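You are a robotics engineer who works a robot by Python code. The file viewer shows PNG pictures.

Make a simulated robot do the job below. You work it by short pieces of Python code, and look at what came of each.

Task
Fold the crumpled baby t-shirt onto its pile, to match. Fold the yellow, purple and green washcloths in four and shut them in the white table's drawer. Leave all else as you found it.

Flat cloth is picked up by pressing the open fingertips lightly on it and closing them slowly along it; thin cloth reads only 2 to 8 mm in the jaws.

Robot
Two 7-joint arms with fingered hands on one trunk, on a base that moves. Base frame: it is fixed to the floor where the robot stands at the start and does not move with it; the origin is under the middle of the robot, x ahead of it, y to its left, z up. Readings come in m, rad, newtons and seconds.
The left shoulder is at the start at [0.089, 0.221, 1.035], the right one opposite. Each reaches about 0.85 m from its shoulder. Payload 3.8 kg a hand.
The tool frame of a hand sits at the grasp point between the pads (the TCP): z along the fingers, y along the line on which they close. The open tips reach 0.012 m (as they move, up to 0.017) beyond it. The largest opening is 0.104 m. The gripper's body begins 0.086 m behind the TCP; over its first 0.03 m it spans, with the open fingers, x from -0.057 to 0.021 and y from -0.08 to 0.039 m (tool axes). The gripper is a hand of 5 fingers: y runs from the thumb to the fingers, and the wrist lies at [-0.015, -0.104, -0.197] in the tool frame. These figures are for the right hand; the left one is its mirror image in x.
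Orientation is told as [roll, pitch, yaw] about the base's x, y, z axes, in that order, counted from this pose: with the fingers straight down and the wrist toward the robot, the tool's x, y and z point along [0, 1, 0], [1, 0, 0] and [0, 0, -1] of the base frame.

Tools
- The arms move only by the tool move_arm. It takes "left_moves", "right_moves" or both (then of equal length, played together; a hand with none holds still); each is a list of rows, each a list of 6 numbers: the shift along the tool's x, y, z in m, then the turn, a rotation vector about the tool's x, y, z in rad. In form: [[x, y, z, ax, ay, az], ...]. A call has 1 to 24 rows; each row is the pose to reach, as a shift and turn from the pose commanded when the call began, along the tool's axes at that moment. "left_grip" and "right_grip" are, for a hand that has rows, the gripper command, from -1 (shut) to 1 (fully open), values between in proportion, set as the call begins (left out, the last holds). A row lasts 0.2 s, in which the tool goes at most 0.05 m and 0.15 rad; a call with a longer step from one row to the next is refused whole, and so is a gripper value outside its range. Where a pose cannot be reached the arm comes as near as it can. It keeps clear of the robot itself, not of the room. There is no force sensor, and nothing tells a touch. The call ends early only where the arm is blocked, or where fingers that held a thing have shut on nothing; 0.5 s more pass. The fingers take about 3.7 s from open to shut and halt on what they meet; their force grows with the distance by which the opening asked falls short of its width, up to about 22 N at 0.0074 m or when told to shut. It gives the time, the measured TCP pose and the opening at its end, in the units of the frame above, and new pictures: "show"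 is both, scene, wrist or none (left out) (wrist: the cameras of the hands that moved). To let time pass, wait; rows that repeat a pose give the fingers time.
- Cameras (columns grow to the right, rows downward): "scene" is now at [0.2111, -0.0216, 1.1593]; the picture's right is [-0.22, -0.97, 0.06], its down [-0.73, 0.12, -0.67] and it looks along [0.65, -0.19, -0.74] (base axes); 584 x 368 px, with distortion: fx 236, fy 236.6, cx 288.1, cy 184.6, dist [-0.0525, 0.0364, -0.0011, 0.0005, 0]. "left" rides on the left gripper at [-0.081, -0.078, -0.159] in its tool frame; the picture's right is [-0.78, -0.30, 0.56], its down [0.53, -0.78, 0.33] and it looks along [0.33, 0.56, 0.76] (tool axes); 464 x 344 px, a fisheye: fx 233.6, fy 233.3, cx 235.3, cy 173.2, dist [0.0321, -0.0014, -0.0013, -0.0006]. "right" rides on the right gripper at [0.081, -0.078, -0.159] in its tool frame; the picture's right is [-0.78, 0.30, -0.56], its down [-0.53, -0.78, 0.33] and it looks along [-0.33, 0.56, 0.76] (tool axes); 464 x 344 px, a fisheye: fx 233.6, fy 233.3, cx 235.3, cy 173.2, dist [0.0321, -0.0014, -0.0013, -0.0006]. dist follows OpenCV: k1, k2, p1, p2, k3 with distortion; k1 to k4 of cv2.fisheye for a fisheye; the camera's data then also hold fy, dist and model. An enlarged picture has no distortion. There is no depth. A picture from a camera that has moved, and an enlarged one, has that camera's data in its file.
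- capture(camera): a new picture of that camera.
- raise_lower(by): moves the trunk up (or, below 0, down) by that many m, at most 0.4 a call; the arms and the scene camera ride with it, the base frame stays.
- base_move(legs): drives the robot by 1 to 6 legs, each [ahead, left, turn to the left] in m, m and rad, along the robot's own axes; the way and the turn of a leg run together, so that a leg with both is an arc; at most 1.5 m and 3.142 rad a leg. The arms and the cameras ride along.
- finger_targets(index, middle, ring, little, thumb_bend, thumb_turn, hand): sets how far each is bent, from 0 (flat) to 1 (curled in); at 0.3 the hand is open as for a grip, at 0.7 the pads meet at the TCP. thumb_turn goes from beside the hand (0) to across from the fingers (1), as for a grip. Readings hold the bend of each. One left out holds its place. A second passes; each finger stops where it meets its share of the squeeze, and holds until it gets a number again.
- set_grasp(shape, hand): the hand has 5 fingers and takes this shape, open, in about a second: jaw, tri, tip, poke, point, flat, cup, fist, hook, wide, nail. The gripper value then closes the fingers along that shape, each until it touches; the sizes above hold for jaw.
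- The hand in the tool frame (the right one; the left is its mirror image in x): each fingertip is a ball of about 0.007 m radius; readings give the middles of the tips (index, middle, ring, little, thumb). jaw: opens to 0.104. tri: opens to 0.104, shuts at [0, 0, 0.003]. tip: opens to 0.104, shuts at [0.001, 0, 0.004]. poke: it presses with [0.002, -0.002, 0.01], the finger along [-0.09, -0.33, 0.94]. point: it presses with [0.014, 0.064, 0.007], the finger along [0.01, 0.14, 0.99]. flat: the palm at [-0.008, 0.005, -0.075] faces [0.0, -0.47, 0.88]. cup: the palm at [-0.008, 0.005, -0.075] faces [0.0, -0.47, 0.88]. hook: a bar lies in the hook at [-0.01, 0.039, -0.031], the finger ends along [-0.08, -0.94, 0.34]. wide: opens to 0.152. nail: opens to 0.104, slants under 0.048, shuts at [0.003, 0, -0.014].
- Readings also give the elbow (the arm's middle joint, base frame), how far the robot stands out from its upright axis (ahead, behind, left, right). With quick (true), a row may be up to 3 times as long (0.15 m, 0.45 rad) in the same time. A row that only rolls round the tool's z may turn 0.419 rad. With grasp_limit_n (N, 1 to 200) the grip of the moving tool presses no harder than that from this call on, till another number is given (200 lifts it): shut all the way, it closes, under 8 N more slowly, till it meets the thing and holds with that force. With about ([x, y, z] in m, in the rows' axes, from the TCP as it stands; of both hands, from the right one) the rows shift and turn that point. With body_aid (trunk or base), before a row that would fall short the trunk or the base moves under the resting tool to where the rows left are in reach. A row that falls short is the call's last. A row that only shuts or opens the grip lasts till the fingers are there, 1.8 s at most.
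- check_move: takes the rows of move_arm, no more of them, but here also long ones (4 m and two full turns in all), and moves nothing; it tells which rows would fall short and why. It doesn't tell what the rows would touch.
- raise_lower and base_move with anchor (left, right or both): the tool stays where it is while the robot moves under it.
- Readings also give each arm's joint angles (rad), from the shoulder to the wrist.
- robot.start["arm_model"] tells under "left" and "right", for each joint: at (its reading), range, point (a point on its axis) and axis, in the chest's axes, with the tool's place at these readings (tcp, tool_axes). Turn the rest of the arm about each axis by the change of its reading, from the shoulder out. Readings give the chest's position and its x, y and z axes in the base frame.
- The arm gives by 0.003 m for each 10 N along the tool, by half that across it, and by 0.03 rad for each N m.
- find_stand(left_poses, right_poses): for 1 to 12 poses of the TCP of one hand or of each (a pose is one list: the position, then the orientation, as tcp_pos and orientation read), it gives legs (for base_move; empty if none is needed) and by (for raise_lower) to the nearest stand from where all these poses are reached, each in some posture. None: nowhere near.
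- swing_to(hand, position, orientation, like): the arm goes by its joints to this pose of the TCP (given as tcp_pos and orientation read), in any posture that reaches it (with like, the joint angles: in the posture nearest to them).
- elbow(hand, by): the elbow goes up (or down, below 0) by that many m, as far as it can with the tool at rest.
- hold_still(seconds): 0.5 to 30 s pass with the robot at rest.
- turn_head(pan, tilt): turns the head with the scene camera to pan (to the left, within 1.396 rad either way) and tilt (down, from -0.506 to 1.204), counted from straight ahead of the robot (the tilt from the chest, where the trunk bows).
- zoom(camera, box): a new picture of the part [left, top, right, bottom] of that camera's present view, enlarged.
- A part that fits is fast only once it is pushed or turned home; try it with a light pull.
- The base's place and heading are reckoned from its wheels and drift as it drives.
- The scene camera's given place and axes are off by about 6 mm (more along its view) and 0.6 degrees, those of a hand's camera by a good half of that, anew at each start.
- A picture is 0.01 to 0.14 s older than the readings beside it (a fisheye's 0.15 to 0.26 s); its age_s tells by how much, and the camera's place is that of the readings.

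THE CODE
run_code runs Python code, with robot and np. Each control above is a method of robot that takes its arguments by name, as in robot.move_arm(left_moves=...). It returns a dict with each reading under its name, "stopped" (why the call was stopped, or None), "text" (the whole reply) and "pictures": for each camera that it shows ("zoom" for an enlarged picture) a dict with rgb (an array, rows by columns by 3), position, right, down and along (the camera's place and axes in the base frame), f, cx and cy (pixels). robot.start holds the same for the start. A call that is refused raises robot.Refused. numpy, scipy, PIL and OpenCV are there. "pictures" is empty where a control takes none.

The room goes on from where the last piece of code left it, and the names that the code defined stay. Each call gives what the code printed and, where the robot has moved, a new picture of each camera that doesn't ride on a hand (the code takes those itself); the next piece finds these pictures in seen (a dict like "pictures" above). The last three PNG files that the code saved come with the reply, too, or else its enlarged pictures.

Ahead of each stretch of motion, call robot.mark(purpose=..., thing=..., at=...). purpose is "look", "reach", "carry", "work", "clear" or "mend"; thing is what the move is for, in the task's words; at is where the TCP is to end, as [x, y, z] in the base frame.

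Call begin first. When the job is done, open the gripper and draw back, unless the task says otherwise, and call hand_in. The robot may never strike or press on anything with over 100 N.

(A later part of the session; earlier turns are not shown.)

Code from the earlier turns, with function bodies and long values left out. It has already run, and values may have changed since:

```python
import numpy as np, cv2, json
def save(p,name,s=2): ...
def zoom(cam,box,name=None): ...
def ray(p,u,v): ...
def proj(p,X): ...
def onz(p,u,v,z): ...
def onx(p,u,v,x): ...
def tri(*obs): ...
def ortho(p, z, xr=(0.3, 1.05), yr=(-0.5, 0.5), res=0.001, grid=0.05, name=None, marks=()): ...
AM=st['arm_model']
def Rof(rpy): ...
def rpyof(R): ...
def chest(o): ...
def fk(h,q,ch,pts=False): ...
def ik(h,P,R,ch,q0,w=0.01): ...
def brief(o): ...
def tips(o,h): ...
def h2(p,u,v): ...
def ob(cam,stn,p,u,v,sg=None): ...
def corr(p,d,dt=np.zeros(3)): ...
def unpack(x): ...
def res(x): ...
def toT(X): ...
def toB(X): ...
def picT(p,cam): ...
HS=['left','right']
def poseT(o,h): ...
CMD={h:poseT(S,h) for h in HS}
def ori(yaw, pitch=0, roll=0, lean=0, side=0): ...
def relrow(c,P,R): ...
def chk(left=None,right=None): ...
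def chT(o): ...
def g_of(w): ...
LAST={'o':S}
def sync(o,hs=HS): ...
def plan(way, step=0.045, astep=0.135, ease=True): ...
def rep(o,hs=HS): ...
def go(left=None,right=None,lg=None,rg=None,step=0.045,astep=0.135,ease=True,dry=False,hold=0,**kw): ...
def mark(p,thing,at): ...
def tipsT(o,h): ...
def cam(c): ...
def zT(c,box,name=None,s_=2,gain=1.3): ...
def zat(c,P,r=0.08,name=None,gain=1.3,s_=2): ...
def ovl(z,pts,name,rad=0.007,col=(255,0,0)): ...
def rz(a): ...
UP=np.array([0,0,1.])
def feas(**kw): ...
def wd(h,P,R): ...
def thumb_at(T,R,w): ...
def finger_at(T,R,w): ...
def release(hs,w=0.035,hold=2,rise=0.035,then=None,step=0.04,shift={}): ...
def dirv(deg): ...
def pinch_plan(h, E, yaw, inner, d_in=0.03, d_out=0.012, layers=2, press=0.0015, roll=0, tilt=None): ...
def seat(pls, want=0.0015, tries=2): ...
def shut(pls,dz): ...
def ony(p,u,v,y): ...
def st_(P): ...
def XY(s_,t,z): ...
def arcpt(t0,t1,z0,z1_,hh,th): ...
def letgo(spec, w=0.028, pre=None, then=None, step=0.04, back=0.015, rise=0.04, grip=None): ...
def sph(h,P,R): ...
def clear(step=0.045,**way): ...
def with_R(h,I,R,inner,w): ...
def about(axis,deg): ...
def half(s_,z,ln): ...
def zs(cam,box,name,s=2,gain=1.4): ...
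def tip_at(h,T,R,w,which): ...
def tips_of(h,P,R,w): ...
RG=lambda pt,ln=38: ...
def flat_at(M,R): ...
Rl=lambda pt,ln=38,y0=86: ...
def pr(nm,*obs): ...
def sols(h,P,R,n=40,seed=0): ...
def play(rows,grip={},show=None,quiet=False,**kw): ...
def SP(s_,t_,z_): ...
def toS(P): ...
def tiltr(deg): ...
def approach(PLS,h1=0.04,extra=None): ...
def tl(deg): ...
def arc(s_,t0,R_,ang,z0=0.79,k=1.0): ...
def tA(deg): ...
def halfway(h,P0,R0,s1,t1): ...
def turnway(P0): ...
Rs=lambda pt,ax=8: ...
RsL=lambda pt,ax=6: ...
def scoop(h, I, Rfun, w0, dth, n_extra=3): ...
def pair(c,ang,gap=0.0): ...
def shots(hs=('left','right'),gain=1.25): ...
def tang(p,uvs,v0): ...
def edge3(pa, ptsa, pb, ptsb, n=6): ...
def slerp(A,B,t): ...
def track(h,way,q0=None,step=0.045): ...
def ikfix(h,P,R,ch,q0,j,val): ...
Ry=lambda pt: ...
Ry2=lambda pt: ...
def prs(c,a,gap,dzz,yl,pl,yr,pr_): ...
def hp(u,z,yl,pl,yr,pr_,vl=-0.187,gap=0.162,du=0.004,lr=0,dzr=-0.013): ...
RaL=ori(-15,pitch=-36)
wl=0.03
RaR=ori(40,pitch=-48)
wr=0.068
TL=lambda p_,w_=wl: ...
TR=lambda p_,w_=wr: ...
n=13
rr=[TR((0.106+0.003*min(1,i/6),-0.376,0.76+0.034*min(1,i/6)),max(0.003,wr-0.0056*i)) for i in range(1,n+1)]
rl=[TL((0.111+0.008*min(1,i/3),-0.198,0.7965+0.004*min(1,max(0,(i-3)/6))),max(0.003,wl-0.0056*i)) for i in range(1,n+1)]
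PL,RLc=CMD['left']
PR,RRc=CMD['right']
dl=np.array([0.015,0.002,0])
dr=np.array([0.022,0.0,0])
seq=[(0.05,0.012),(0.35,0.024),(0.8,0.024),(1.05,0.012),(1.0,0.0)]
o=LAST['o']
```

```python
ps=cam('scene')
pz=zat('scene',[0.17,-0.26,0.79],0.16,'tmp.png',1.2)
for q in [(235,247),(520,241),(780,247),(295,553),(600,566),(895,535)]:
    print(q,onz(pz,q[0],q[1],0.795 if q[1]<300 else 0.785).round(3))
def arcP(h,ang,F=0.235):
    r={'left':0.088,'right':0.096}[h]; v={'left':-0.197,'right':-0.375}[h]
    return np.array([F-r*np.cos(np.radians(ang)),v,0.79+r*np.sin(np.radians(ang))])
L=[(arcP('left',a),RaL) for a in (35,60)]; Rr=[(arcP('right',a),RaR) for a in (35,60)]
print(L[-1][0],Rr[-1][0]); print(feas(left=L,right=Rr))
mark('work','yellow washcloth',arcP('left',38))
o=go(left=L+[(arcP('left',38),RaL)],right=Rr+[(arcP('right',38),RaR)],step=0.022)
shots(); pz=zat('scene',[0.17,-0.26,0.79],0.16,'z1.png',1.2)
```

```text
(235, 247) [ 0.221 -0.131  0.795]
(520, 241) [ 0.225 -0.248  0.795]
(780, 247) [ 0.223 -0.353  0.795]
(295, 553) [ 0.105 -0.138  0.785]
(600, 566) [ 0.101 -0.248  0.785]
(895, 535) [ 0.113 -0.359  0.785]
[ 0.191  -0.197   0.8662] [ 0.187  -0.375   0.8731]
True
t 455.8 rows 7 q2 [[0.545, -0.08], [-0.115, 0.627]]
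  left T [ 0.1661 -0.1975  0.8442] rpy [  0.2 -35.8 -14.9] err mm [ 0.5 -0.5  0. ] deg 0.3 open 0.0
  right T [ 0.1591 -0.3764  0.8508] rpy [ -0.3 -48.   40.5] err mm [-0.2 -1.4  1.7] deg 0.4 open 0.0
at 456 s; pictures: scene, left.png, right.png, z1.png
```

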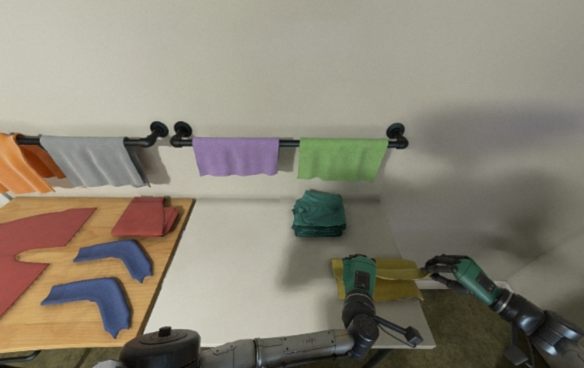

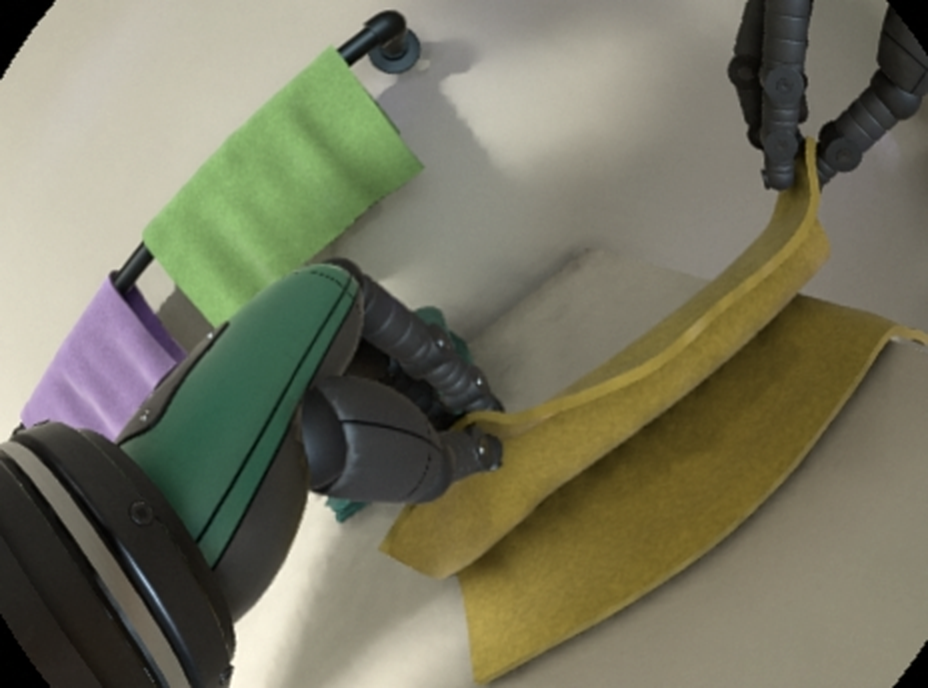

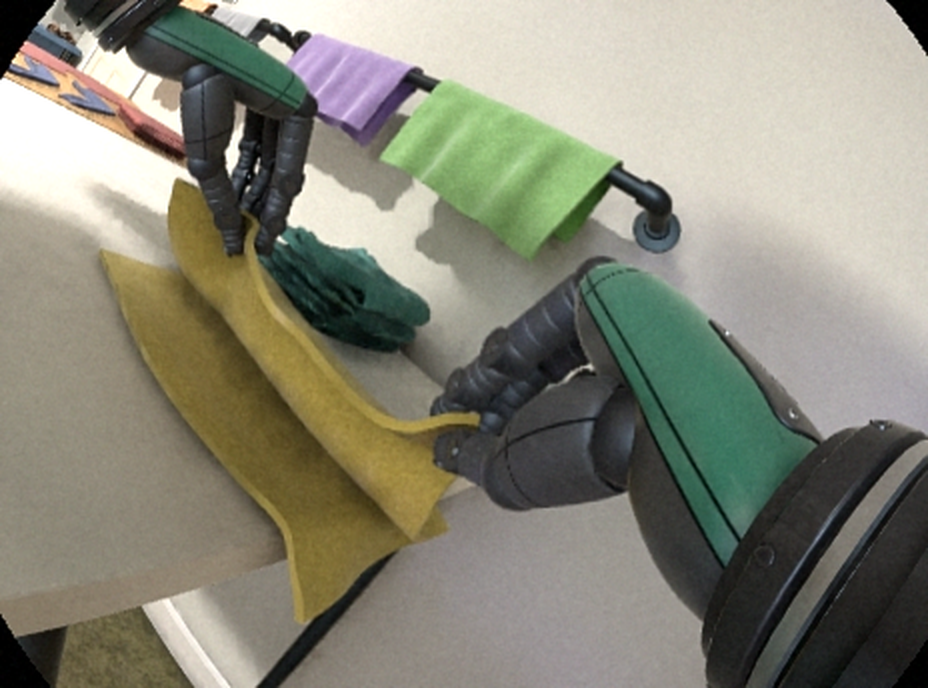

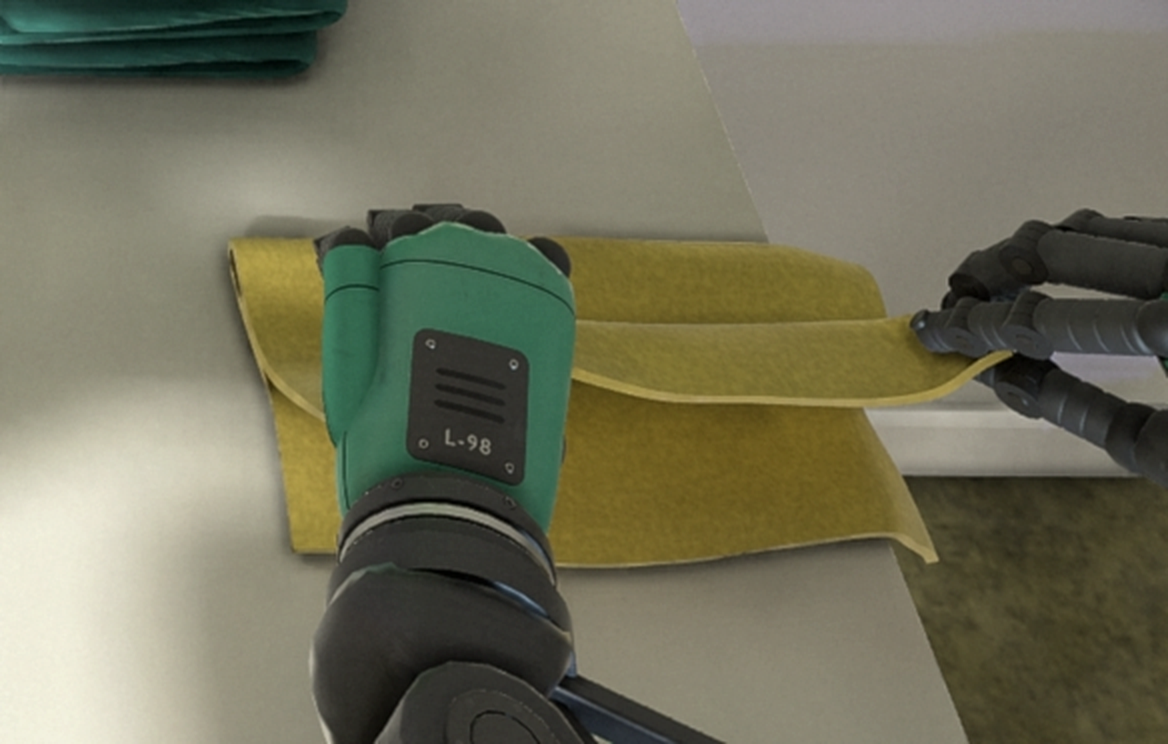

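```python
Lp=lambda u,z:(np.array([u,-0.197,z]),RaL); Rp=lambda u,z:(np.array([u,-0.375,z]),RaR)
L=[Lp(0.205,0.875),Lp(0.238,0.884)]; Rr=[Rp(0.205,0.886),Rp(0.240,0.897)]
print(feas(left=L,right=Rr))
mark('work','yellow washcloth',L[-1][0])
o=go(left=L,right=Rr,step=0.022)
shots(); pz=zat('scene',[0.17,-0.26,0.79],0.16,'z1.png',1.2)
```

```text
True
t 457.6 rows 6 q2 [[0.721, -0.103], [0.129, 0.658]]
  left T [ 0.2389 -0.1977  0.8841] rpy [  0.2 -35.8 -14.8] err mm [ 0.9 -0.7  0.1] deg 0.4 open 0.0
  right T [ 0.2397 -0.3752  0.899 ] rpy [ -0.3 -48.   40.6] err mm [-0.3 -0.2  2. ] deg 0.4 open 0.0
at 458 s; pictures: scene, left.png, right.png, z1.png
```

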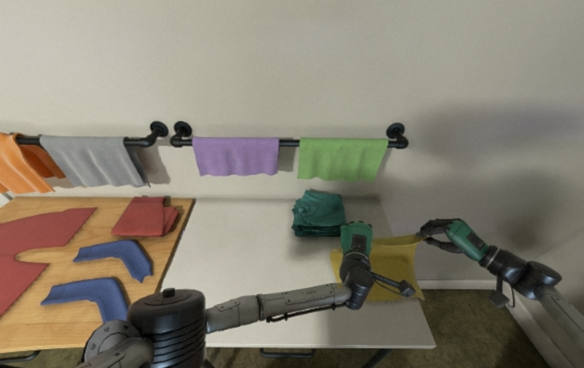

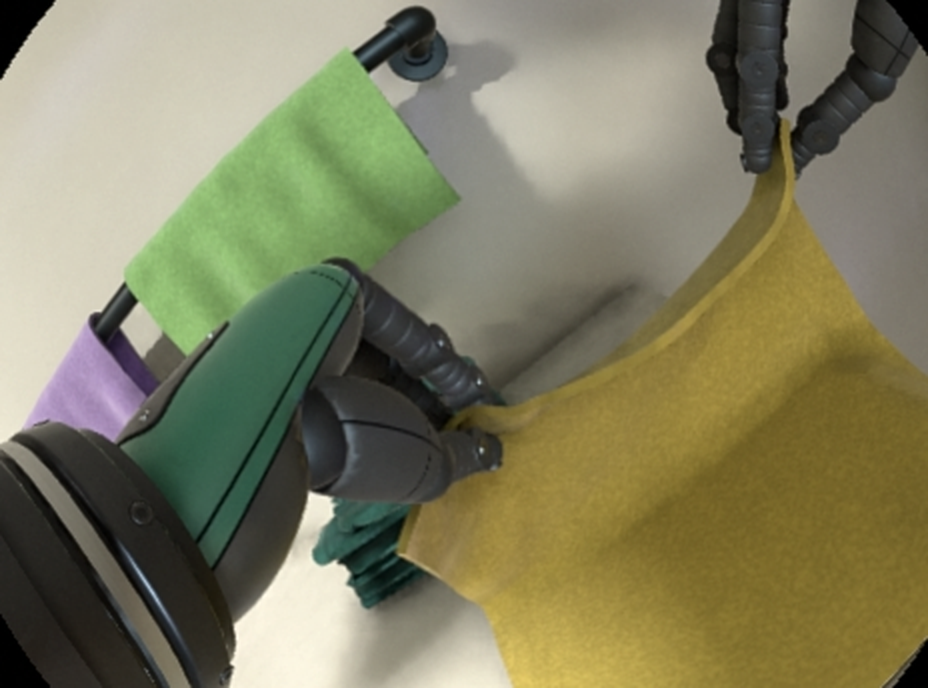

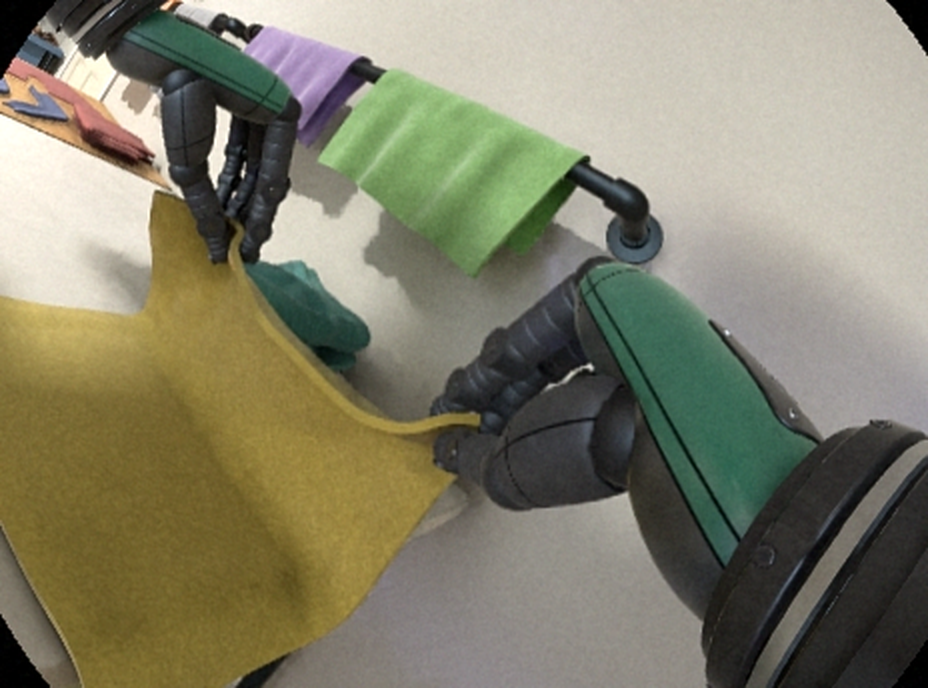

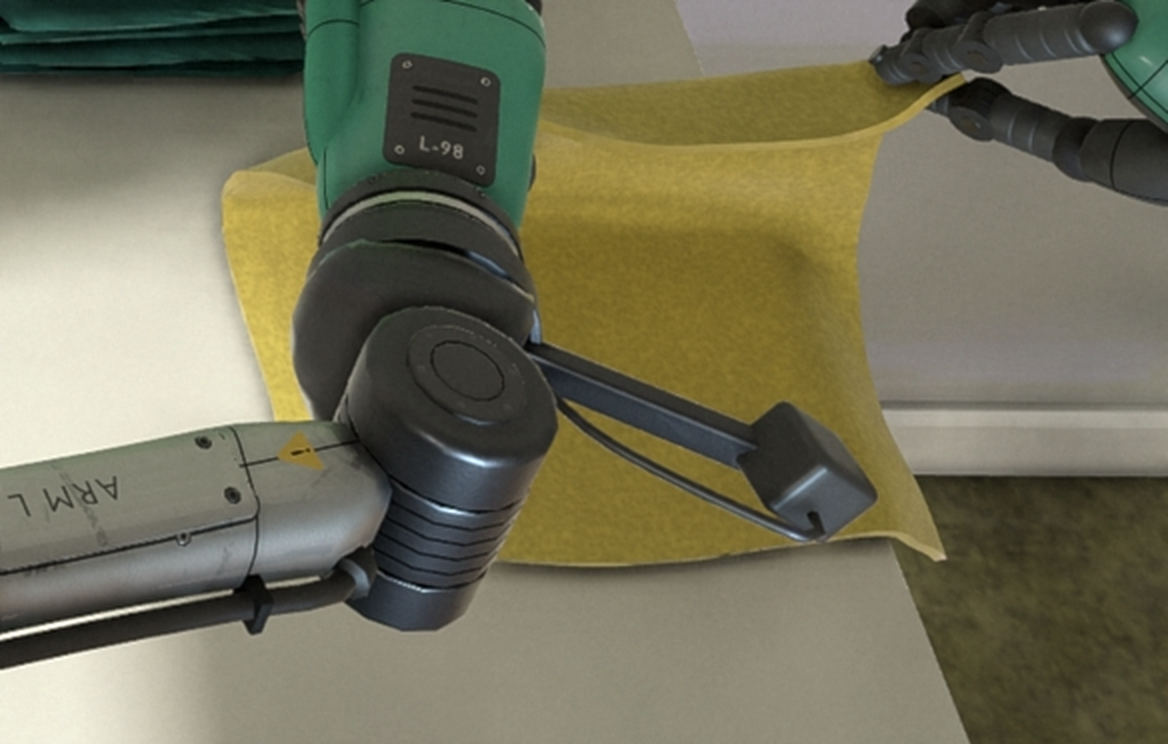

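```python
L=[Lp(0.238,0.864),Lp(0.218,0.846),Lp(0.190,0.834)]; Rr=[Rp(0.240,0.874),Rp(0.218,0.855),Rp(0.186,0.840)]
mark('work','yellow washcloth',L[-1][0])
o=go(left=L,right=Rr,step=0.02)
shots(); pz=zat('scene',[0.17,-0.26,0.79],0.16,'z1.png',1.2)
```

```text
t 459.6 rows 6 q2 [[0.609, -0.12], [0.033, 0.611]]
  left T [ 0.1904 -0.1968  0.8338] rpy [  0.2 -35.8 -14.9] err mm [ 0.4  0.2 -0.2] deg 0.3 open 0.0
  right T [ 0.1864 -0.3762  0.8411] rpy [ -0.3 -48.   40.5] err mm [ 0.4 -1.2  1.1] deg 0.3 open 0.0
at 460 s; pictures: scene, left.png, right.png, z1.png
```

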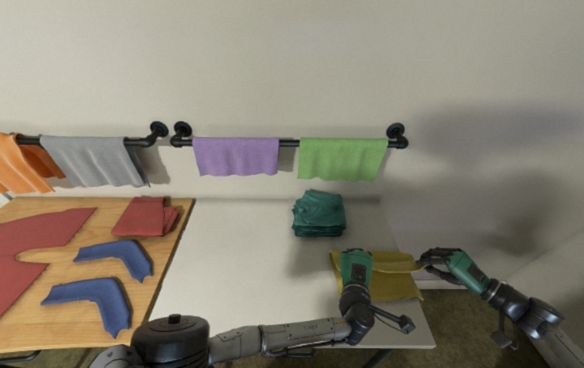

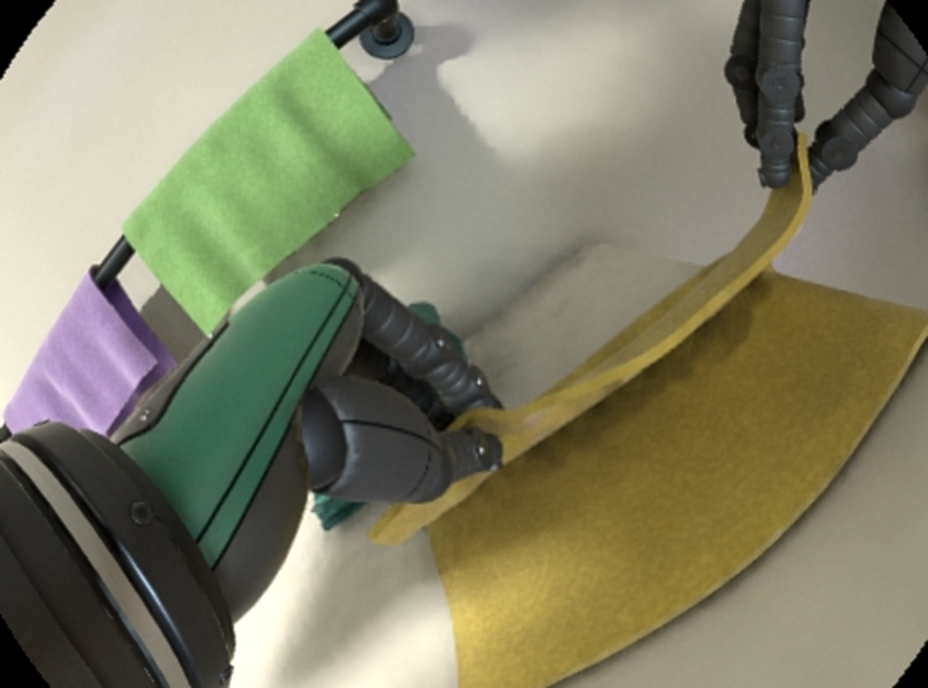

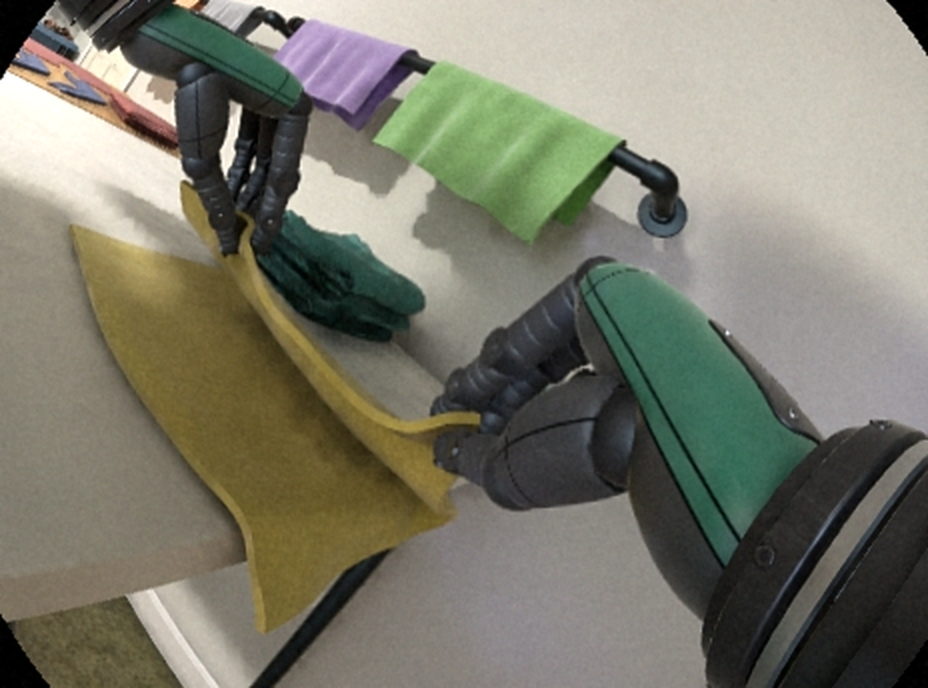

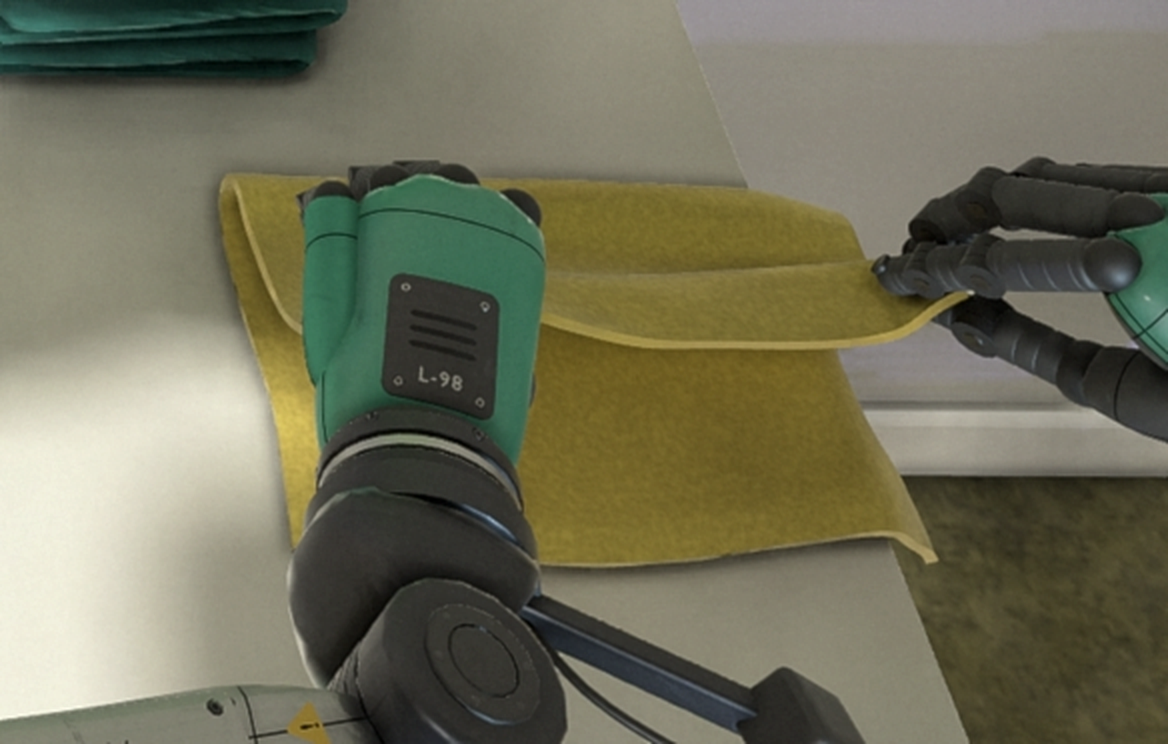

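```python
print([onz(pz,*q,0.795).round(3) for q in [(230,176),(600,182),(760,190)]])
L=[Lp(0.165,0.826),Lp(0.146,0.812)]; Rr=[Rp(0.160,0.828),Rp(0.138,0.808)]
mark('work','yellow washcloth',L[-1][0])
o=go(left=L,right=Rr,step=0.018)
shots(); pz=zat('scene',[0.17,-0.26,0.79],0.16,'z1.png',1.2)
```

```text
[array([ 0.254, -0.133,  0.795]), array([ 0.252, -0.288,  0.795]), array([ 0.249, -0.354,  0.795])]
t 461.3 rows 5 q2 [[0.543, -0.117], [-0.068, 0.576]]
  left T [ 0.1468 -0.1976  0.8123] rpy [  0.2 -35.8 -14.9] err mm [ 0.8 -0.6  0.3] deg 0.3 open 0.0
  right T [ 0.1371 -0.3763  0.8093] rpy [ -0.3 -48.   40.5] err mm [-0.9 -1.3  1.3] deg 0.3 open 0.0
at 461 s; pictures: scene, left.png, right.png, z1.png
```

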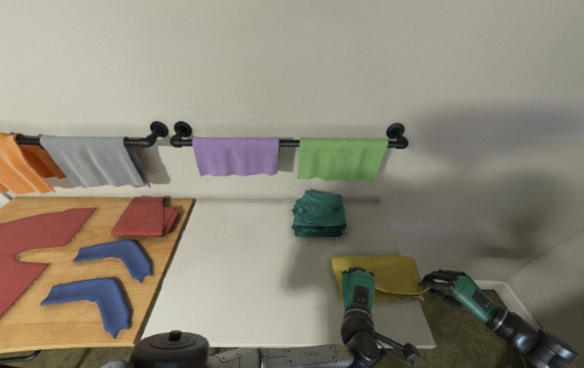

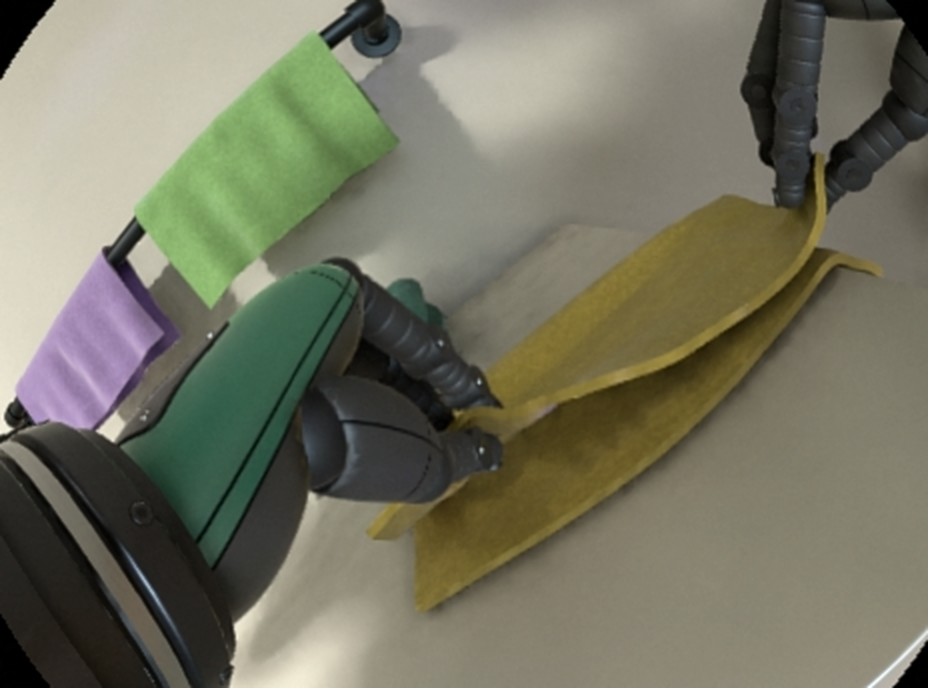

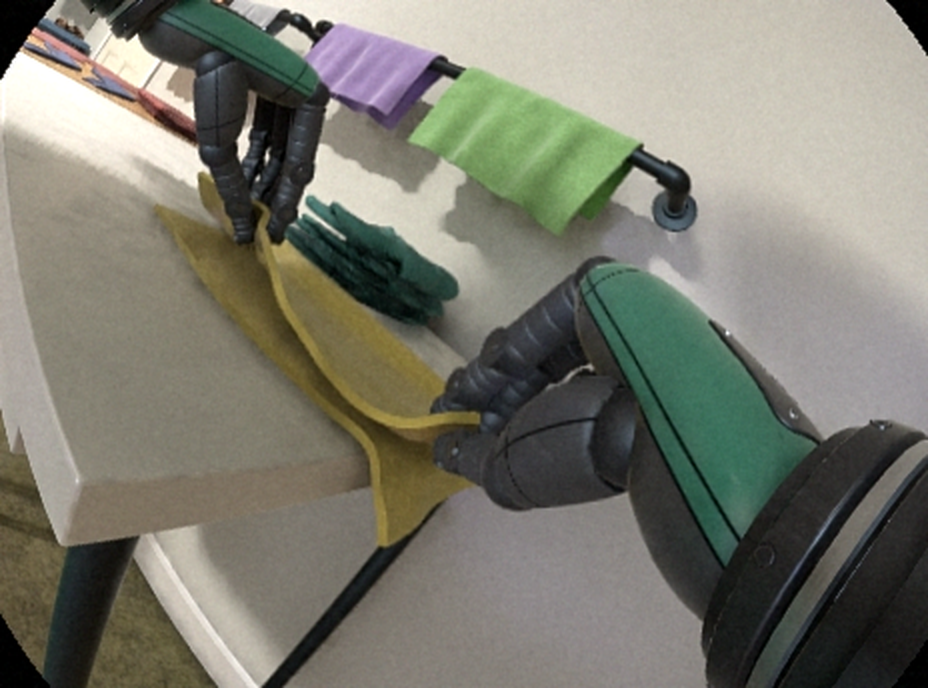

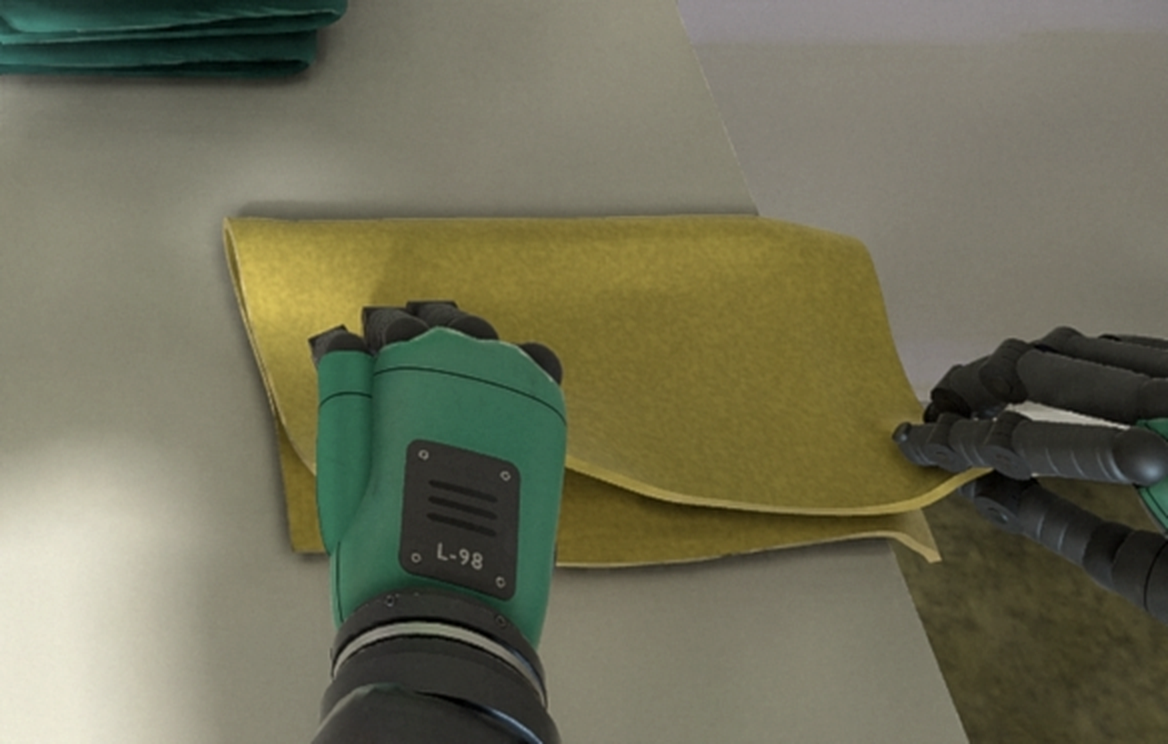

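```python
def slideout(spec,w=0.024,then=None,step=0.035):
    # spec: {hand:[offsets of the thumb after opening]}; opens with the thumb standing still
    rows={}; CM=dict(CMD)
    for h,offs in spec.items():
        P,R=CMD[h]; y=R[:,1]
        r_=[(P+y*min(w,0.0056*i)/2,R) for i in range(1,4)]; Q=P+y*w/2
        r_+=[(Q+np.array(d,float),R) for d in offs]; rows[h]=r_; CMD[h]=r_[-1]
    n0=len(r_)
    if then:
        for h in then:
            if h not in rows: rows[h]=[CMD[h]]*n0
        r2=plan(then,step,ease=False); n=len(r2[list(r2)[0]])
        for h in rows: rows[h]+= r2[h] if h in r2 else [rows[h][-1]]*n
    CMD.update(CM)
    return play(rows,{h:w for h in spec})
mark('clear','yellow washcloth',[0.06,-0.17,0.85])
o=slideout({'left':[(-0.004,0,-0.002),(-0.018,0.003,-0.004),(-0.036,0.008,-0.004),(-0.056,0.014,0.002),(-0.07,0.022,0.018),(-0.078,0.035,0.04)],
            'right':[(-0.002,-0.003,-0.001),(-0.008,-0.014,-0.002),(-0.016,-0.03,-0.002),(-0.022,-0.048,0.0),(-0.022,-0.062,0.004),(-0.018,-0.07,0.006)]})
shots(); pz=zat('scene',[0.17,-0.26,0.79],0.16,'z1.png',1.2)
```

```text
t 463.8 rows 9 q2 [[0.422, 0.099], [0.052, 0.661]]
  left T [ 0.0779 -0.1657  0.8592] rpy [  0.3 -35.8 -15. ] err mm [ 0.6 -1.1  0.1] deg 0.3 open 0.0234
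  right T [ 0.1259 -0.4417  0.8241] rpy [ -0.3 -47.9  40.6] err mm [-0.3 -1.9  1.2] deg 0.5 open 0.0239
at 464 s; pictures: scene, left.png, right.png, z1.png
```

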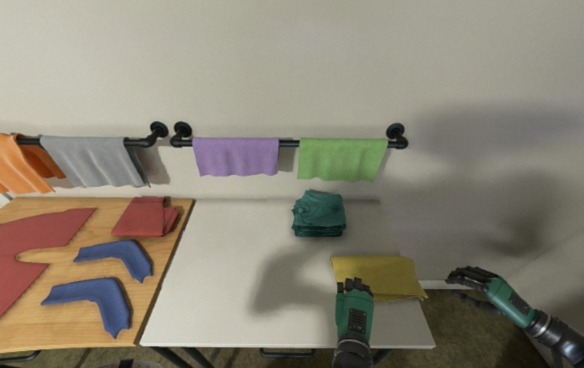

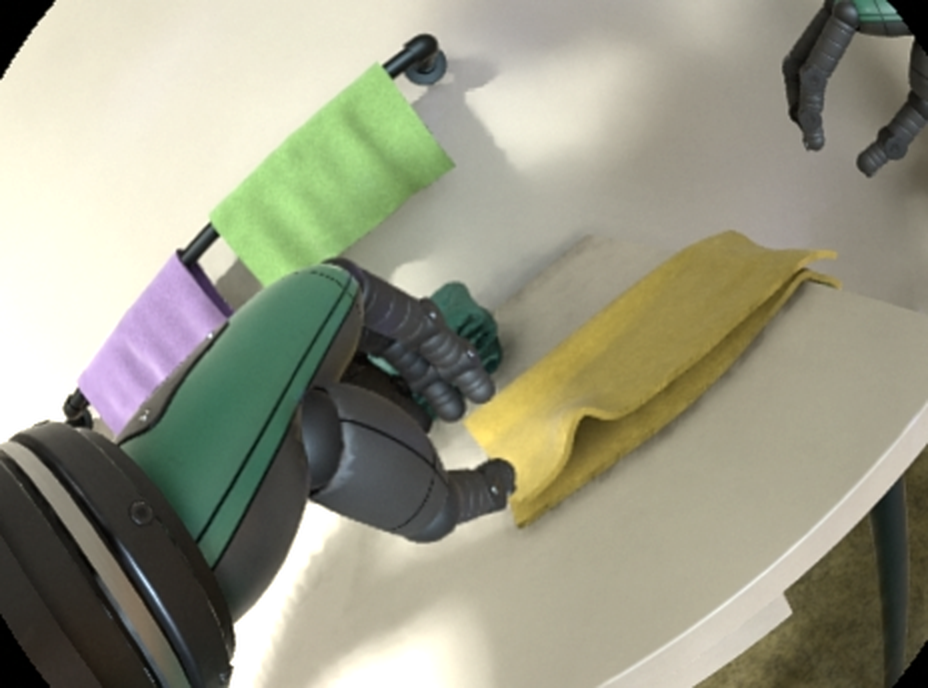

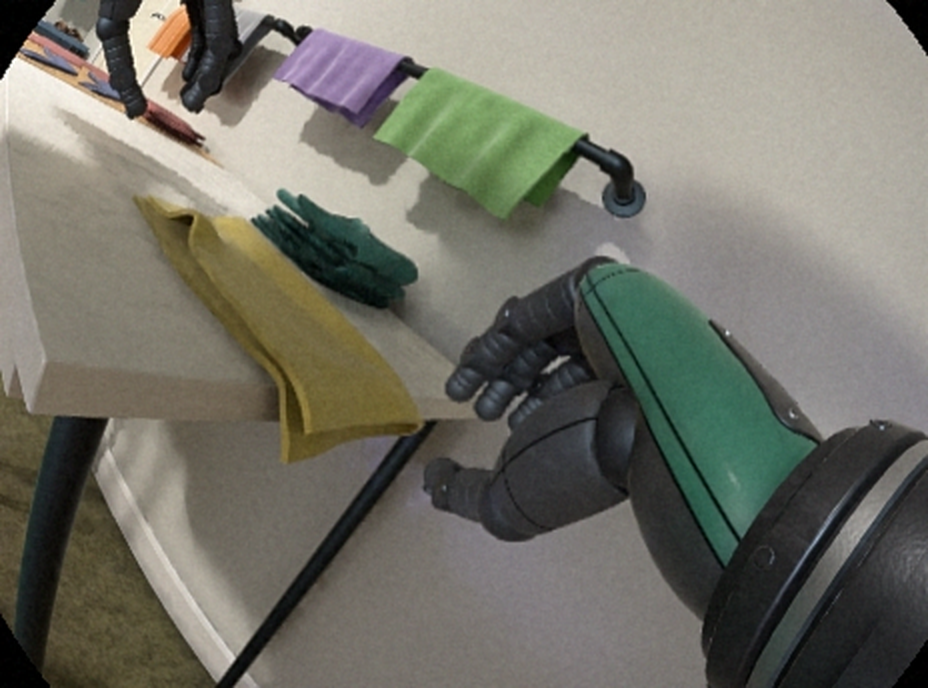

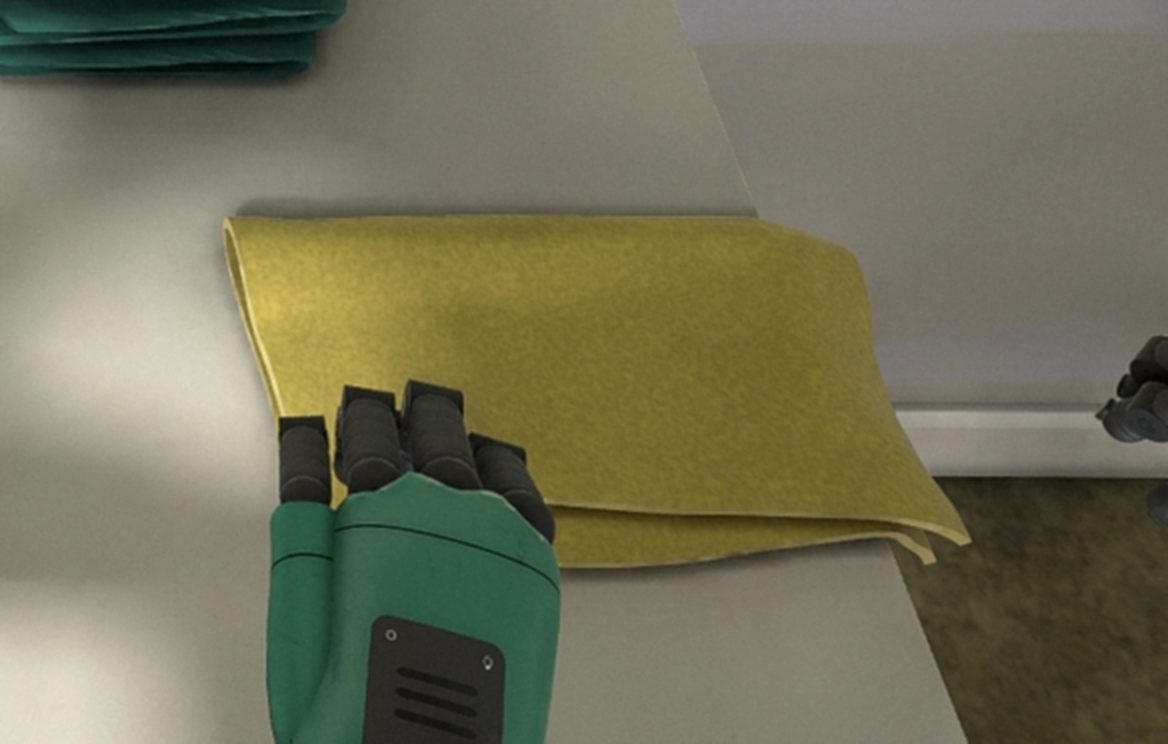

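```python
pR=zat('right',[0.17,-0.37,0.775],0.10,'z2.png',1.3)
pS=zat('scene',[0.17,-0.36,0.78],0.09,'z1.png',1.3)
pL=zat('left',[0.15,-0.19,0.79],0.09,'z3.png',1.2)
```

```text
at 464 s; pictures: z2.png, z1.png, z3.png
```

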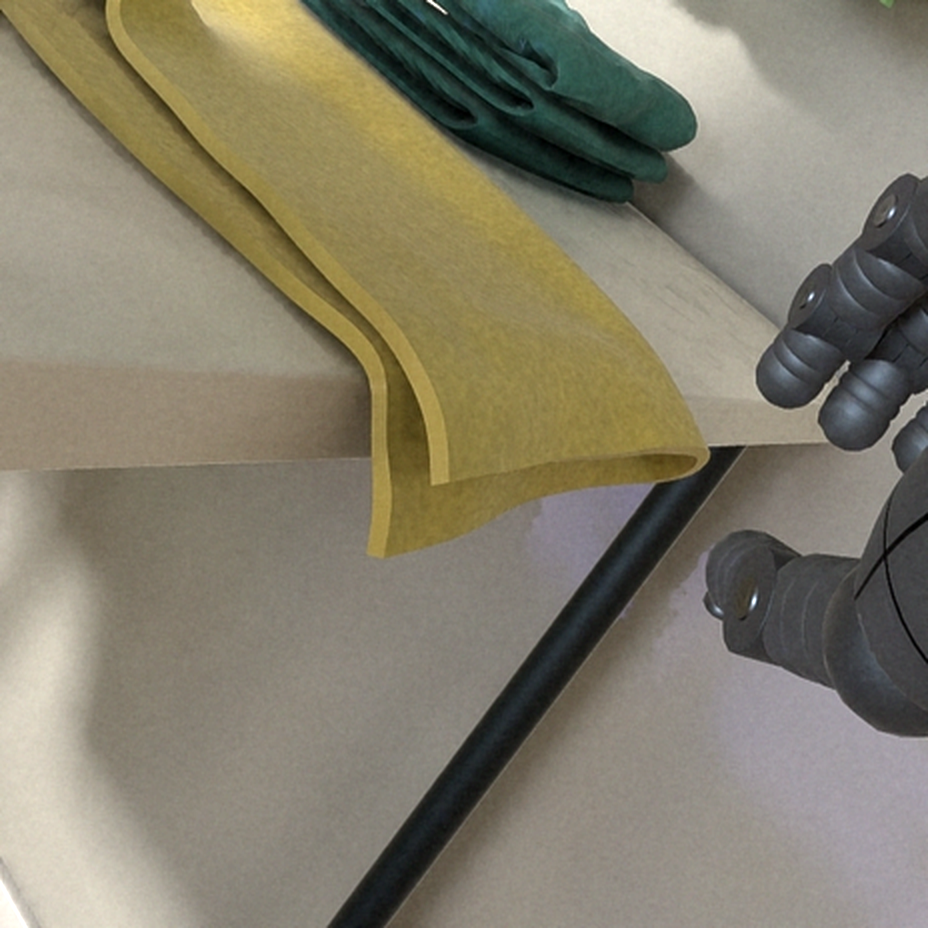

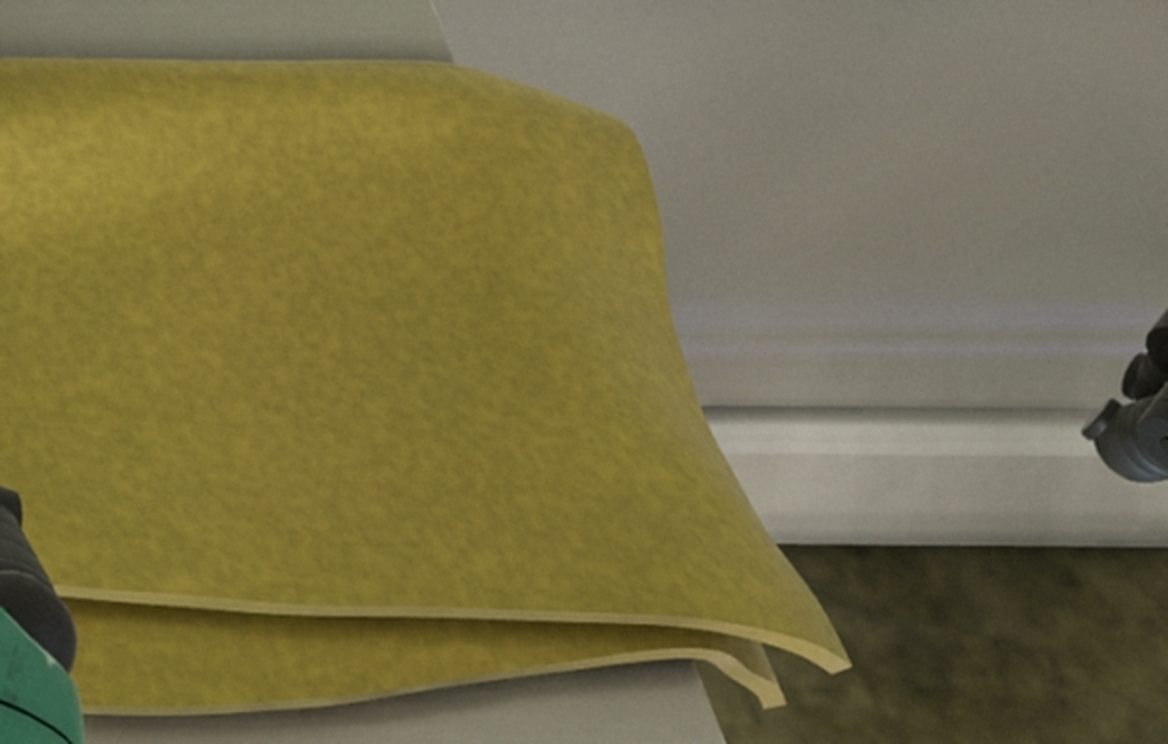

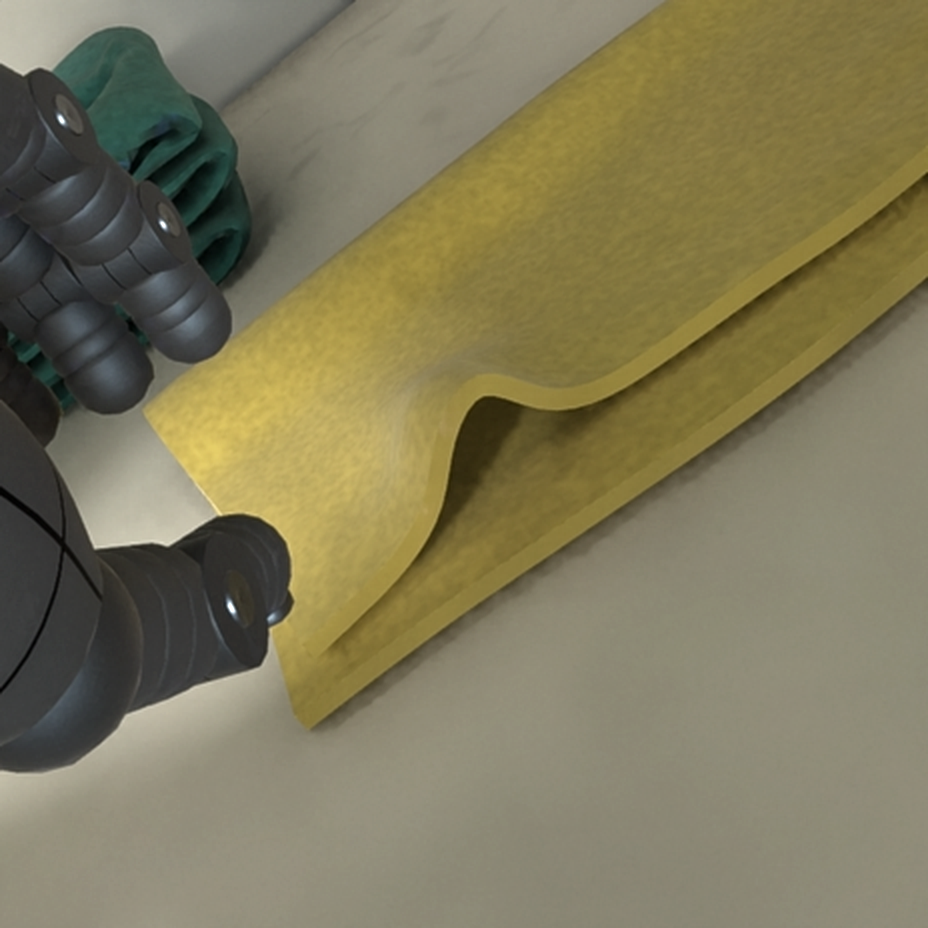

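```python
pr('top corner',(pR,440,484),(pS,843,670)); pr('low corner',(pR,378,556),(pS,775,707)); pr('fold corner',(pR,705,455),(pS,632,128))
edge3(pR,[(500,475),(560,460),(620,452)],pS,[(850,665),(790,555),(740,470),(700,400),(670,310),(655,200),(635,135)])
print([onz(pR,*q,0.783).round(3) for q in [(50,362),(300,370),(760,400)]])
pzz=zat('scene',[0.17,-0.26,0.79],0.16,'tmp.png',1.2)
print([onz(pzz,*q,0.795).round(3) for q in [(226,219),(500,216),(760,217),(275,415)]])
print(onz(pL,310,725,0.785),onz(pL,318,655,0.792))
def trk(h,way,dz=0.0,q0=None,step=0.045,du=0.0,dv=0.0):
    rows=plan({h:way},step)[h]; q=np.array(q0 if q0 is not None else LAST['o'][h+'_joint angles']); c=chT(LAST['o']); ch=(c[0]+np.array([du,dv,dz]),c[1]); out=[]
    for P,R in rows:
        q,e1,e2=ik(h,P,R,ch,q); out.append(np.r_[q,e1,e2])
    return np.array(out)
print(AM['right']['range'])
np.set_printoptions(precision=3,suppress=True,linewidth=160)
for yaw in (60,75,90):
  for dz in (0,-0.08,-0.14):
    Rg=ori(yaw,-42)
    way=[(tip_at('right',[0.17,-0.372,0.748],Rg,0.068,'thumb'),Rg),(tip_at('right',[0.17,-0.372,0.792],Rg,0.01,'thumb'),Rg),(np.array([0.17,-0.33,0.875]),ori(yaw,-22)),(np.array([0.17,-0.26,0.895]),ori(yaw,0)),(np.array([0.17,-0.19,0.86]),ori(yaw,20)),(np.array([0.17,-0.16,0.82]),ori(yaw,35))]
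    t=trk('right',way,dz); print(yaw,dz,'err',t[:,7].max().round(4),t[:,8].max().round(3),'qmin',t[:,:7].min(0).round(2),'qmax',t[:,:7].max(0).round(2))
```

```text
top corner [ 0.114 -0.39   0.776] [0.6 0.6]
low corner [ 0.116 -0.386  0.754] [1.1 1.1]
fold corner [ 0.228 -0.391  0.781] [0.3 0.3]
   [ 0.135 -0.389  0.776] [0. 0.]
   [ 0.163 -0.384  0.776] [0. 0.]
   [ 0.189 -0.385  0.778] [0. 0.]
[array([ 0.048, -0.366,  0.783]), array([ 0.094, -0.364,  0.783]), array([ 0.318, -0.364,  0.783])]
[array([ 0.234, -0.129,  0.795]), array([ 0.236, -0.243,  0.795]), array([ 0.237, -0.35 ,  0.795]), array([ 0.152, -0.137,  0.795])]
[ 0.0997 -0.1414  0.785 ] [ 0.1051 -0.1502  0.792 ]
[[-1.15192, 2.96706], [-0.40143, 2.56563], [-2.56563, 2.56563], [0.03491, 2.51327], [-2.86234, 2.86234], [-2.00713, 2.00713], [-3.00197, 3.00197]]
60 0 err 0.0098 0.055 qmin [ 0.04  0.43 -0.9   0.19  0.74 -1.56 -2.32] qmax [ 0.63  0.94  0.08  1.7   2.37 -0.98 -0.41]
60 -0.08 err 0.0 0.0 qmin [-0.2   0.52 -0.93  0.83  0.86 -1.61 -1.97] qmax [ 0.73  1.1   0.23  1.85  2.42 -0.98 -0.31]
60 -0.14 err 0.0 0.0 qmin [-0.34  0.57 -0.92  1.13  0.96 -1.71 -1.8 ] qmax [ 0.83  1.2   0.37  1.91  2.42 -1.03 -0.25]
75 0 err 0.0231 0.129 qmin [ 0.11  0.43 -0.92  0.19  0.75 -1.68 -2.33] qmax [ 0.68  0.87  0.08  1.62  2.36 -1.22 -0.64]
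75 -0.08 err 0.0013 0.007 qmin [-0.2   0.52 -0.94  0.2   0.87 -1.78 -2.2 ] qmax [ 0.73  1.    0.23  1.76  2.42 -1.22 -0.55]
75 -0.14 err 0.0 0.0 qmin [-0.34  0.56 -0.93  0.81  0.97 -1.72 -1.87] qmax [ 0.82  1.05  0.36  1.83  2.42 -1.15 -0.49]
90 0 err 0.0369 0.205 qmin [ 0.13  0.43 -0.92  0.19  0.74 -1.77 -2.37] qmax [ 0.77  0.78  0.07  1.54  2.35 -1.41 -0.89]
90 -0.08 err 0.0167 0.09 qmin [-0.2   0.53 -0.96  0.19  0.88 -1.91 -2.27] qmax [ 0.83  0.91  0.22  1.7   2.42 -1.24 -0.78]
90 -0.14 err 0.0028 0.015 qmin [-0.34  0.62 -1.1   0.2   1.09 -1.99 -2.17] qmax [ 0.94  1.09  0.36  1.76  2.42 -1.17 -0.67]
at 464 s; pictures: tmp.png
```

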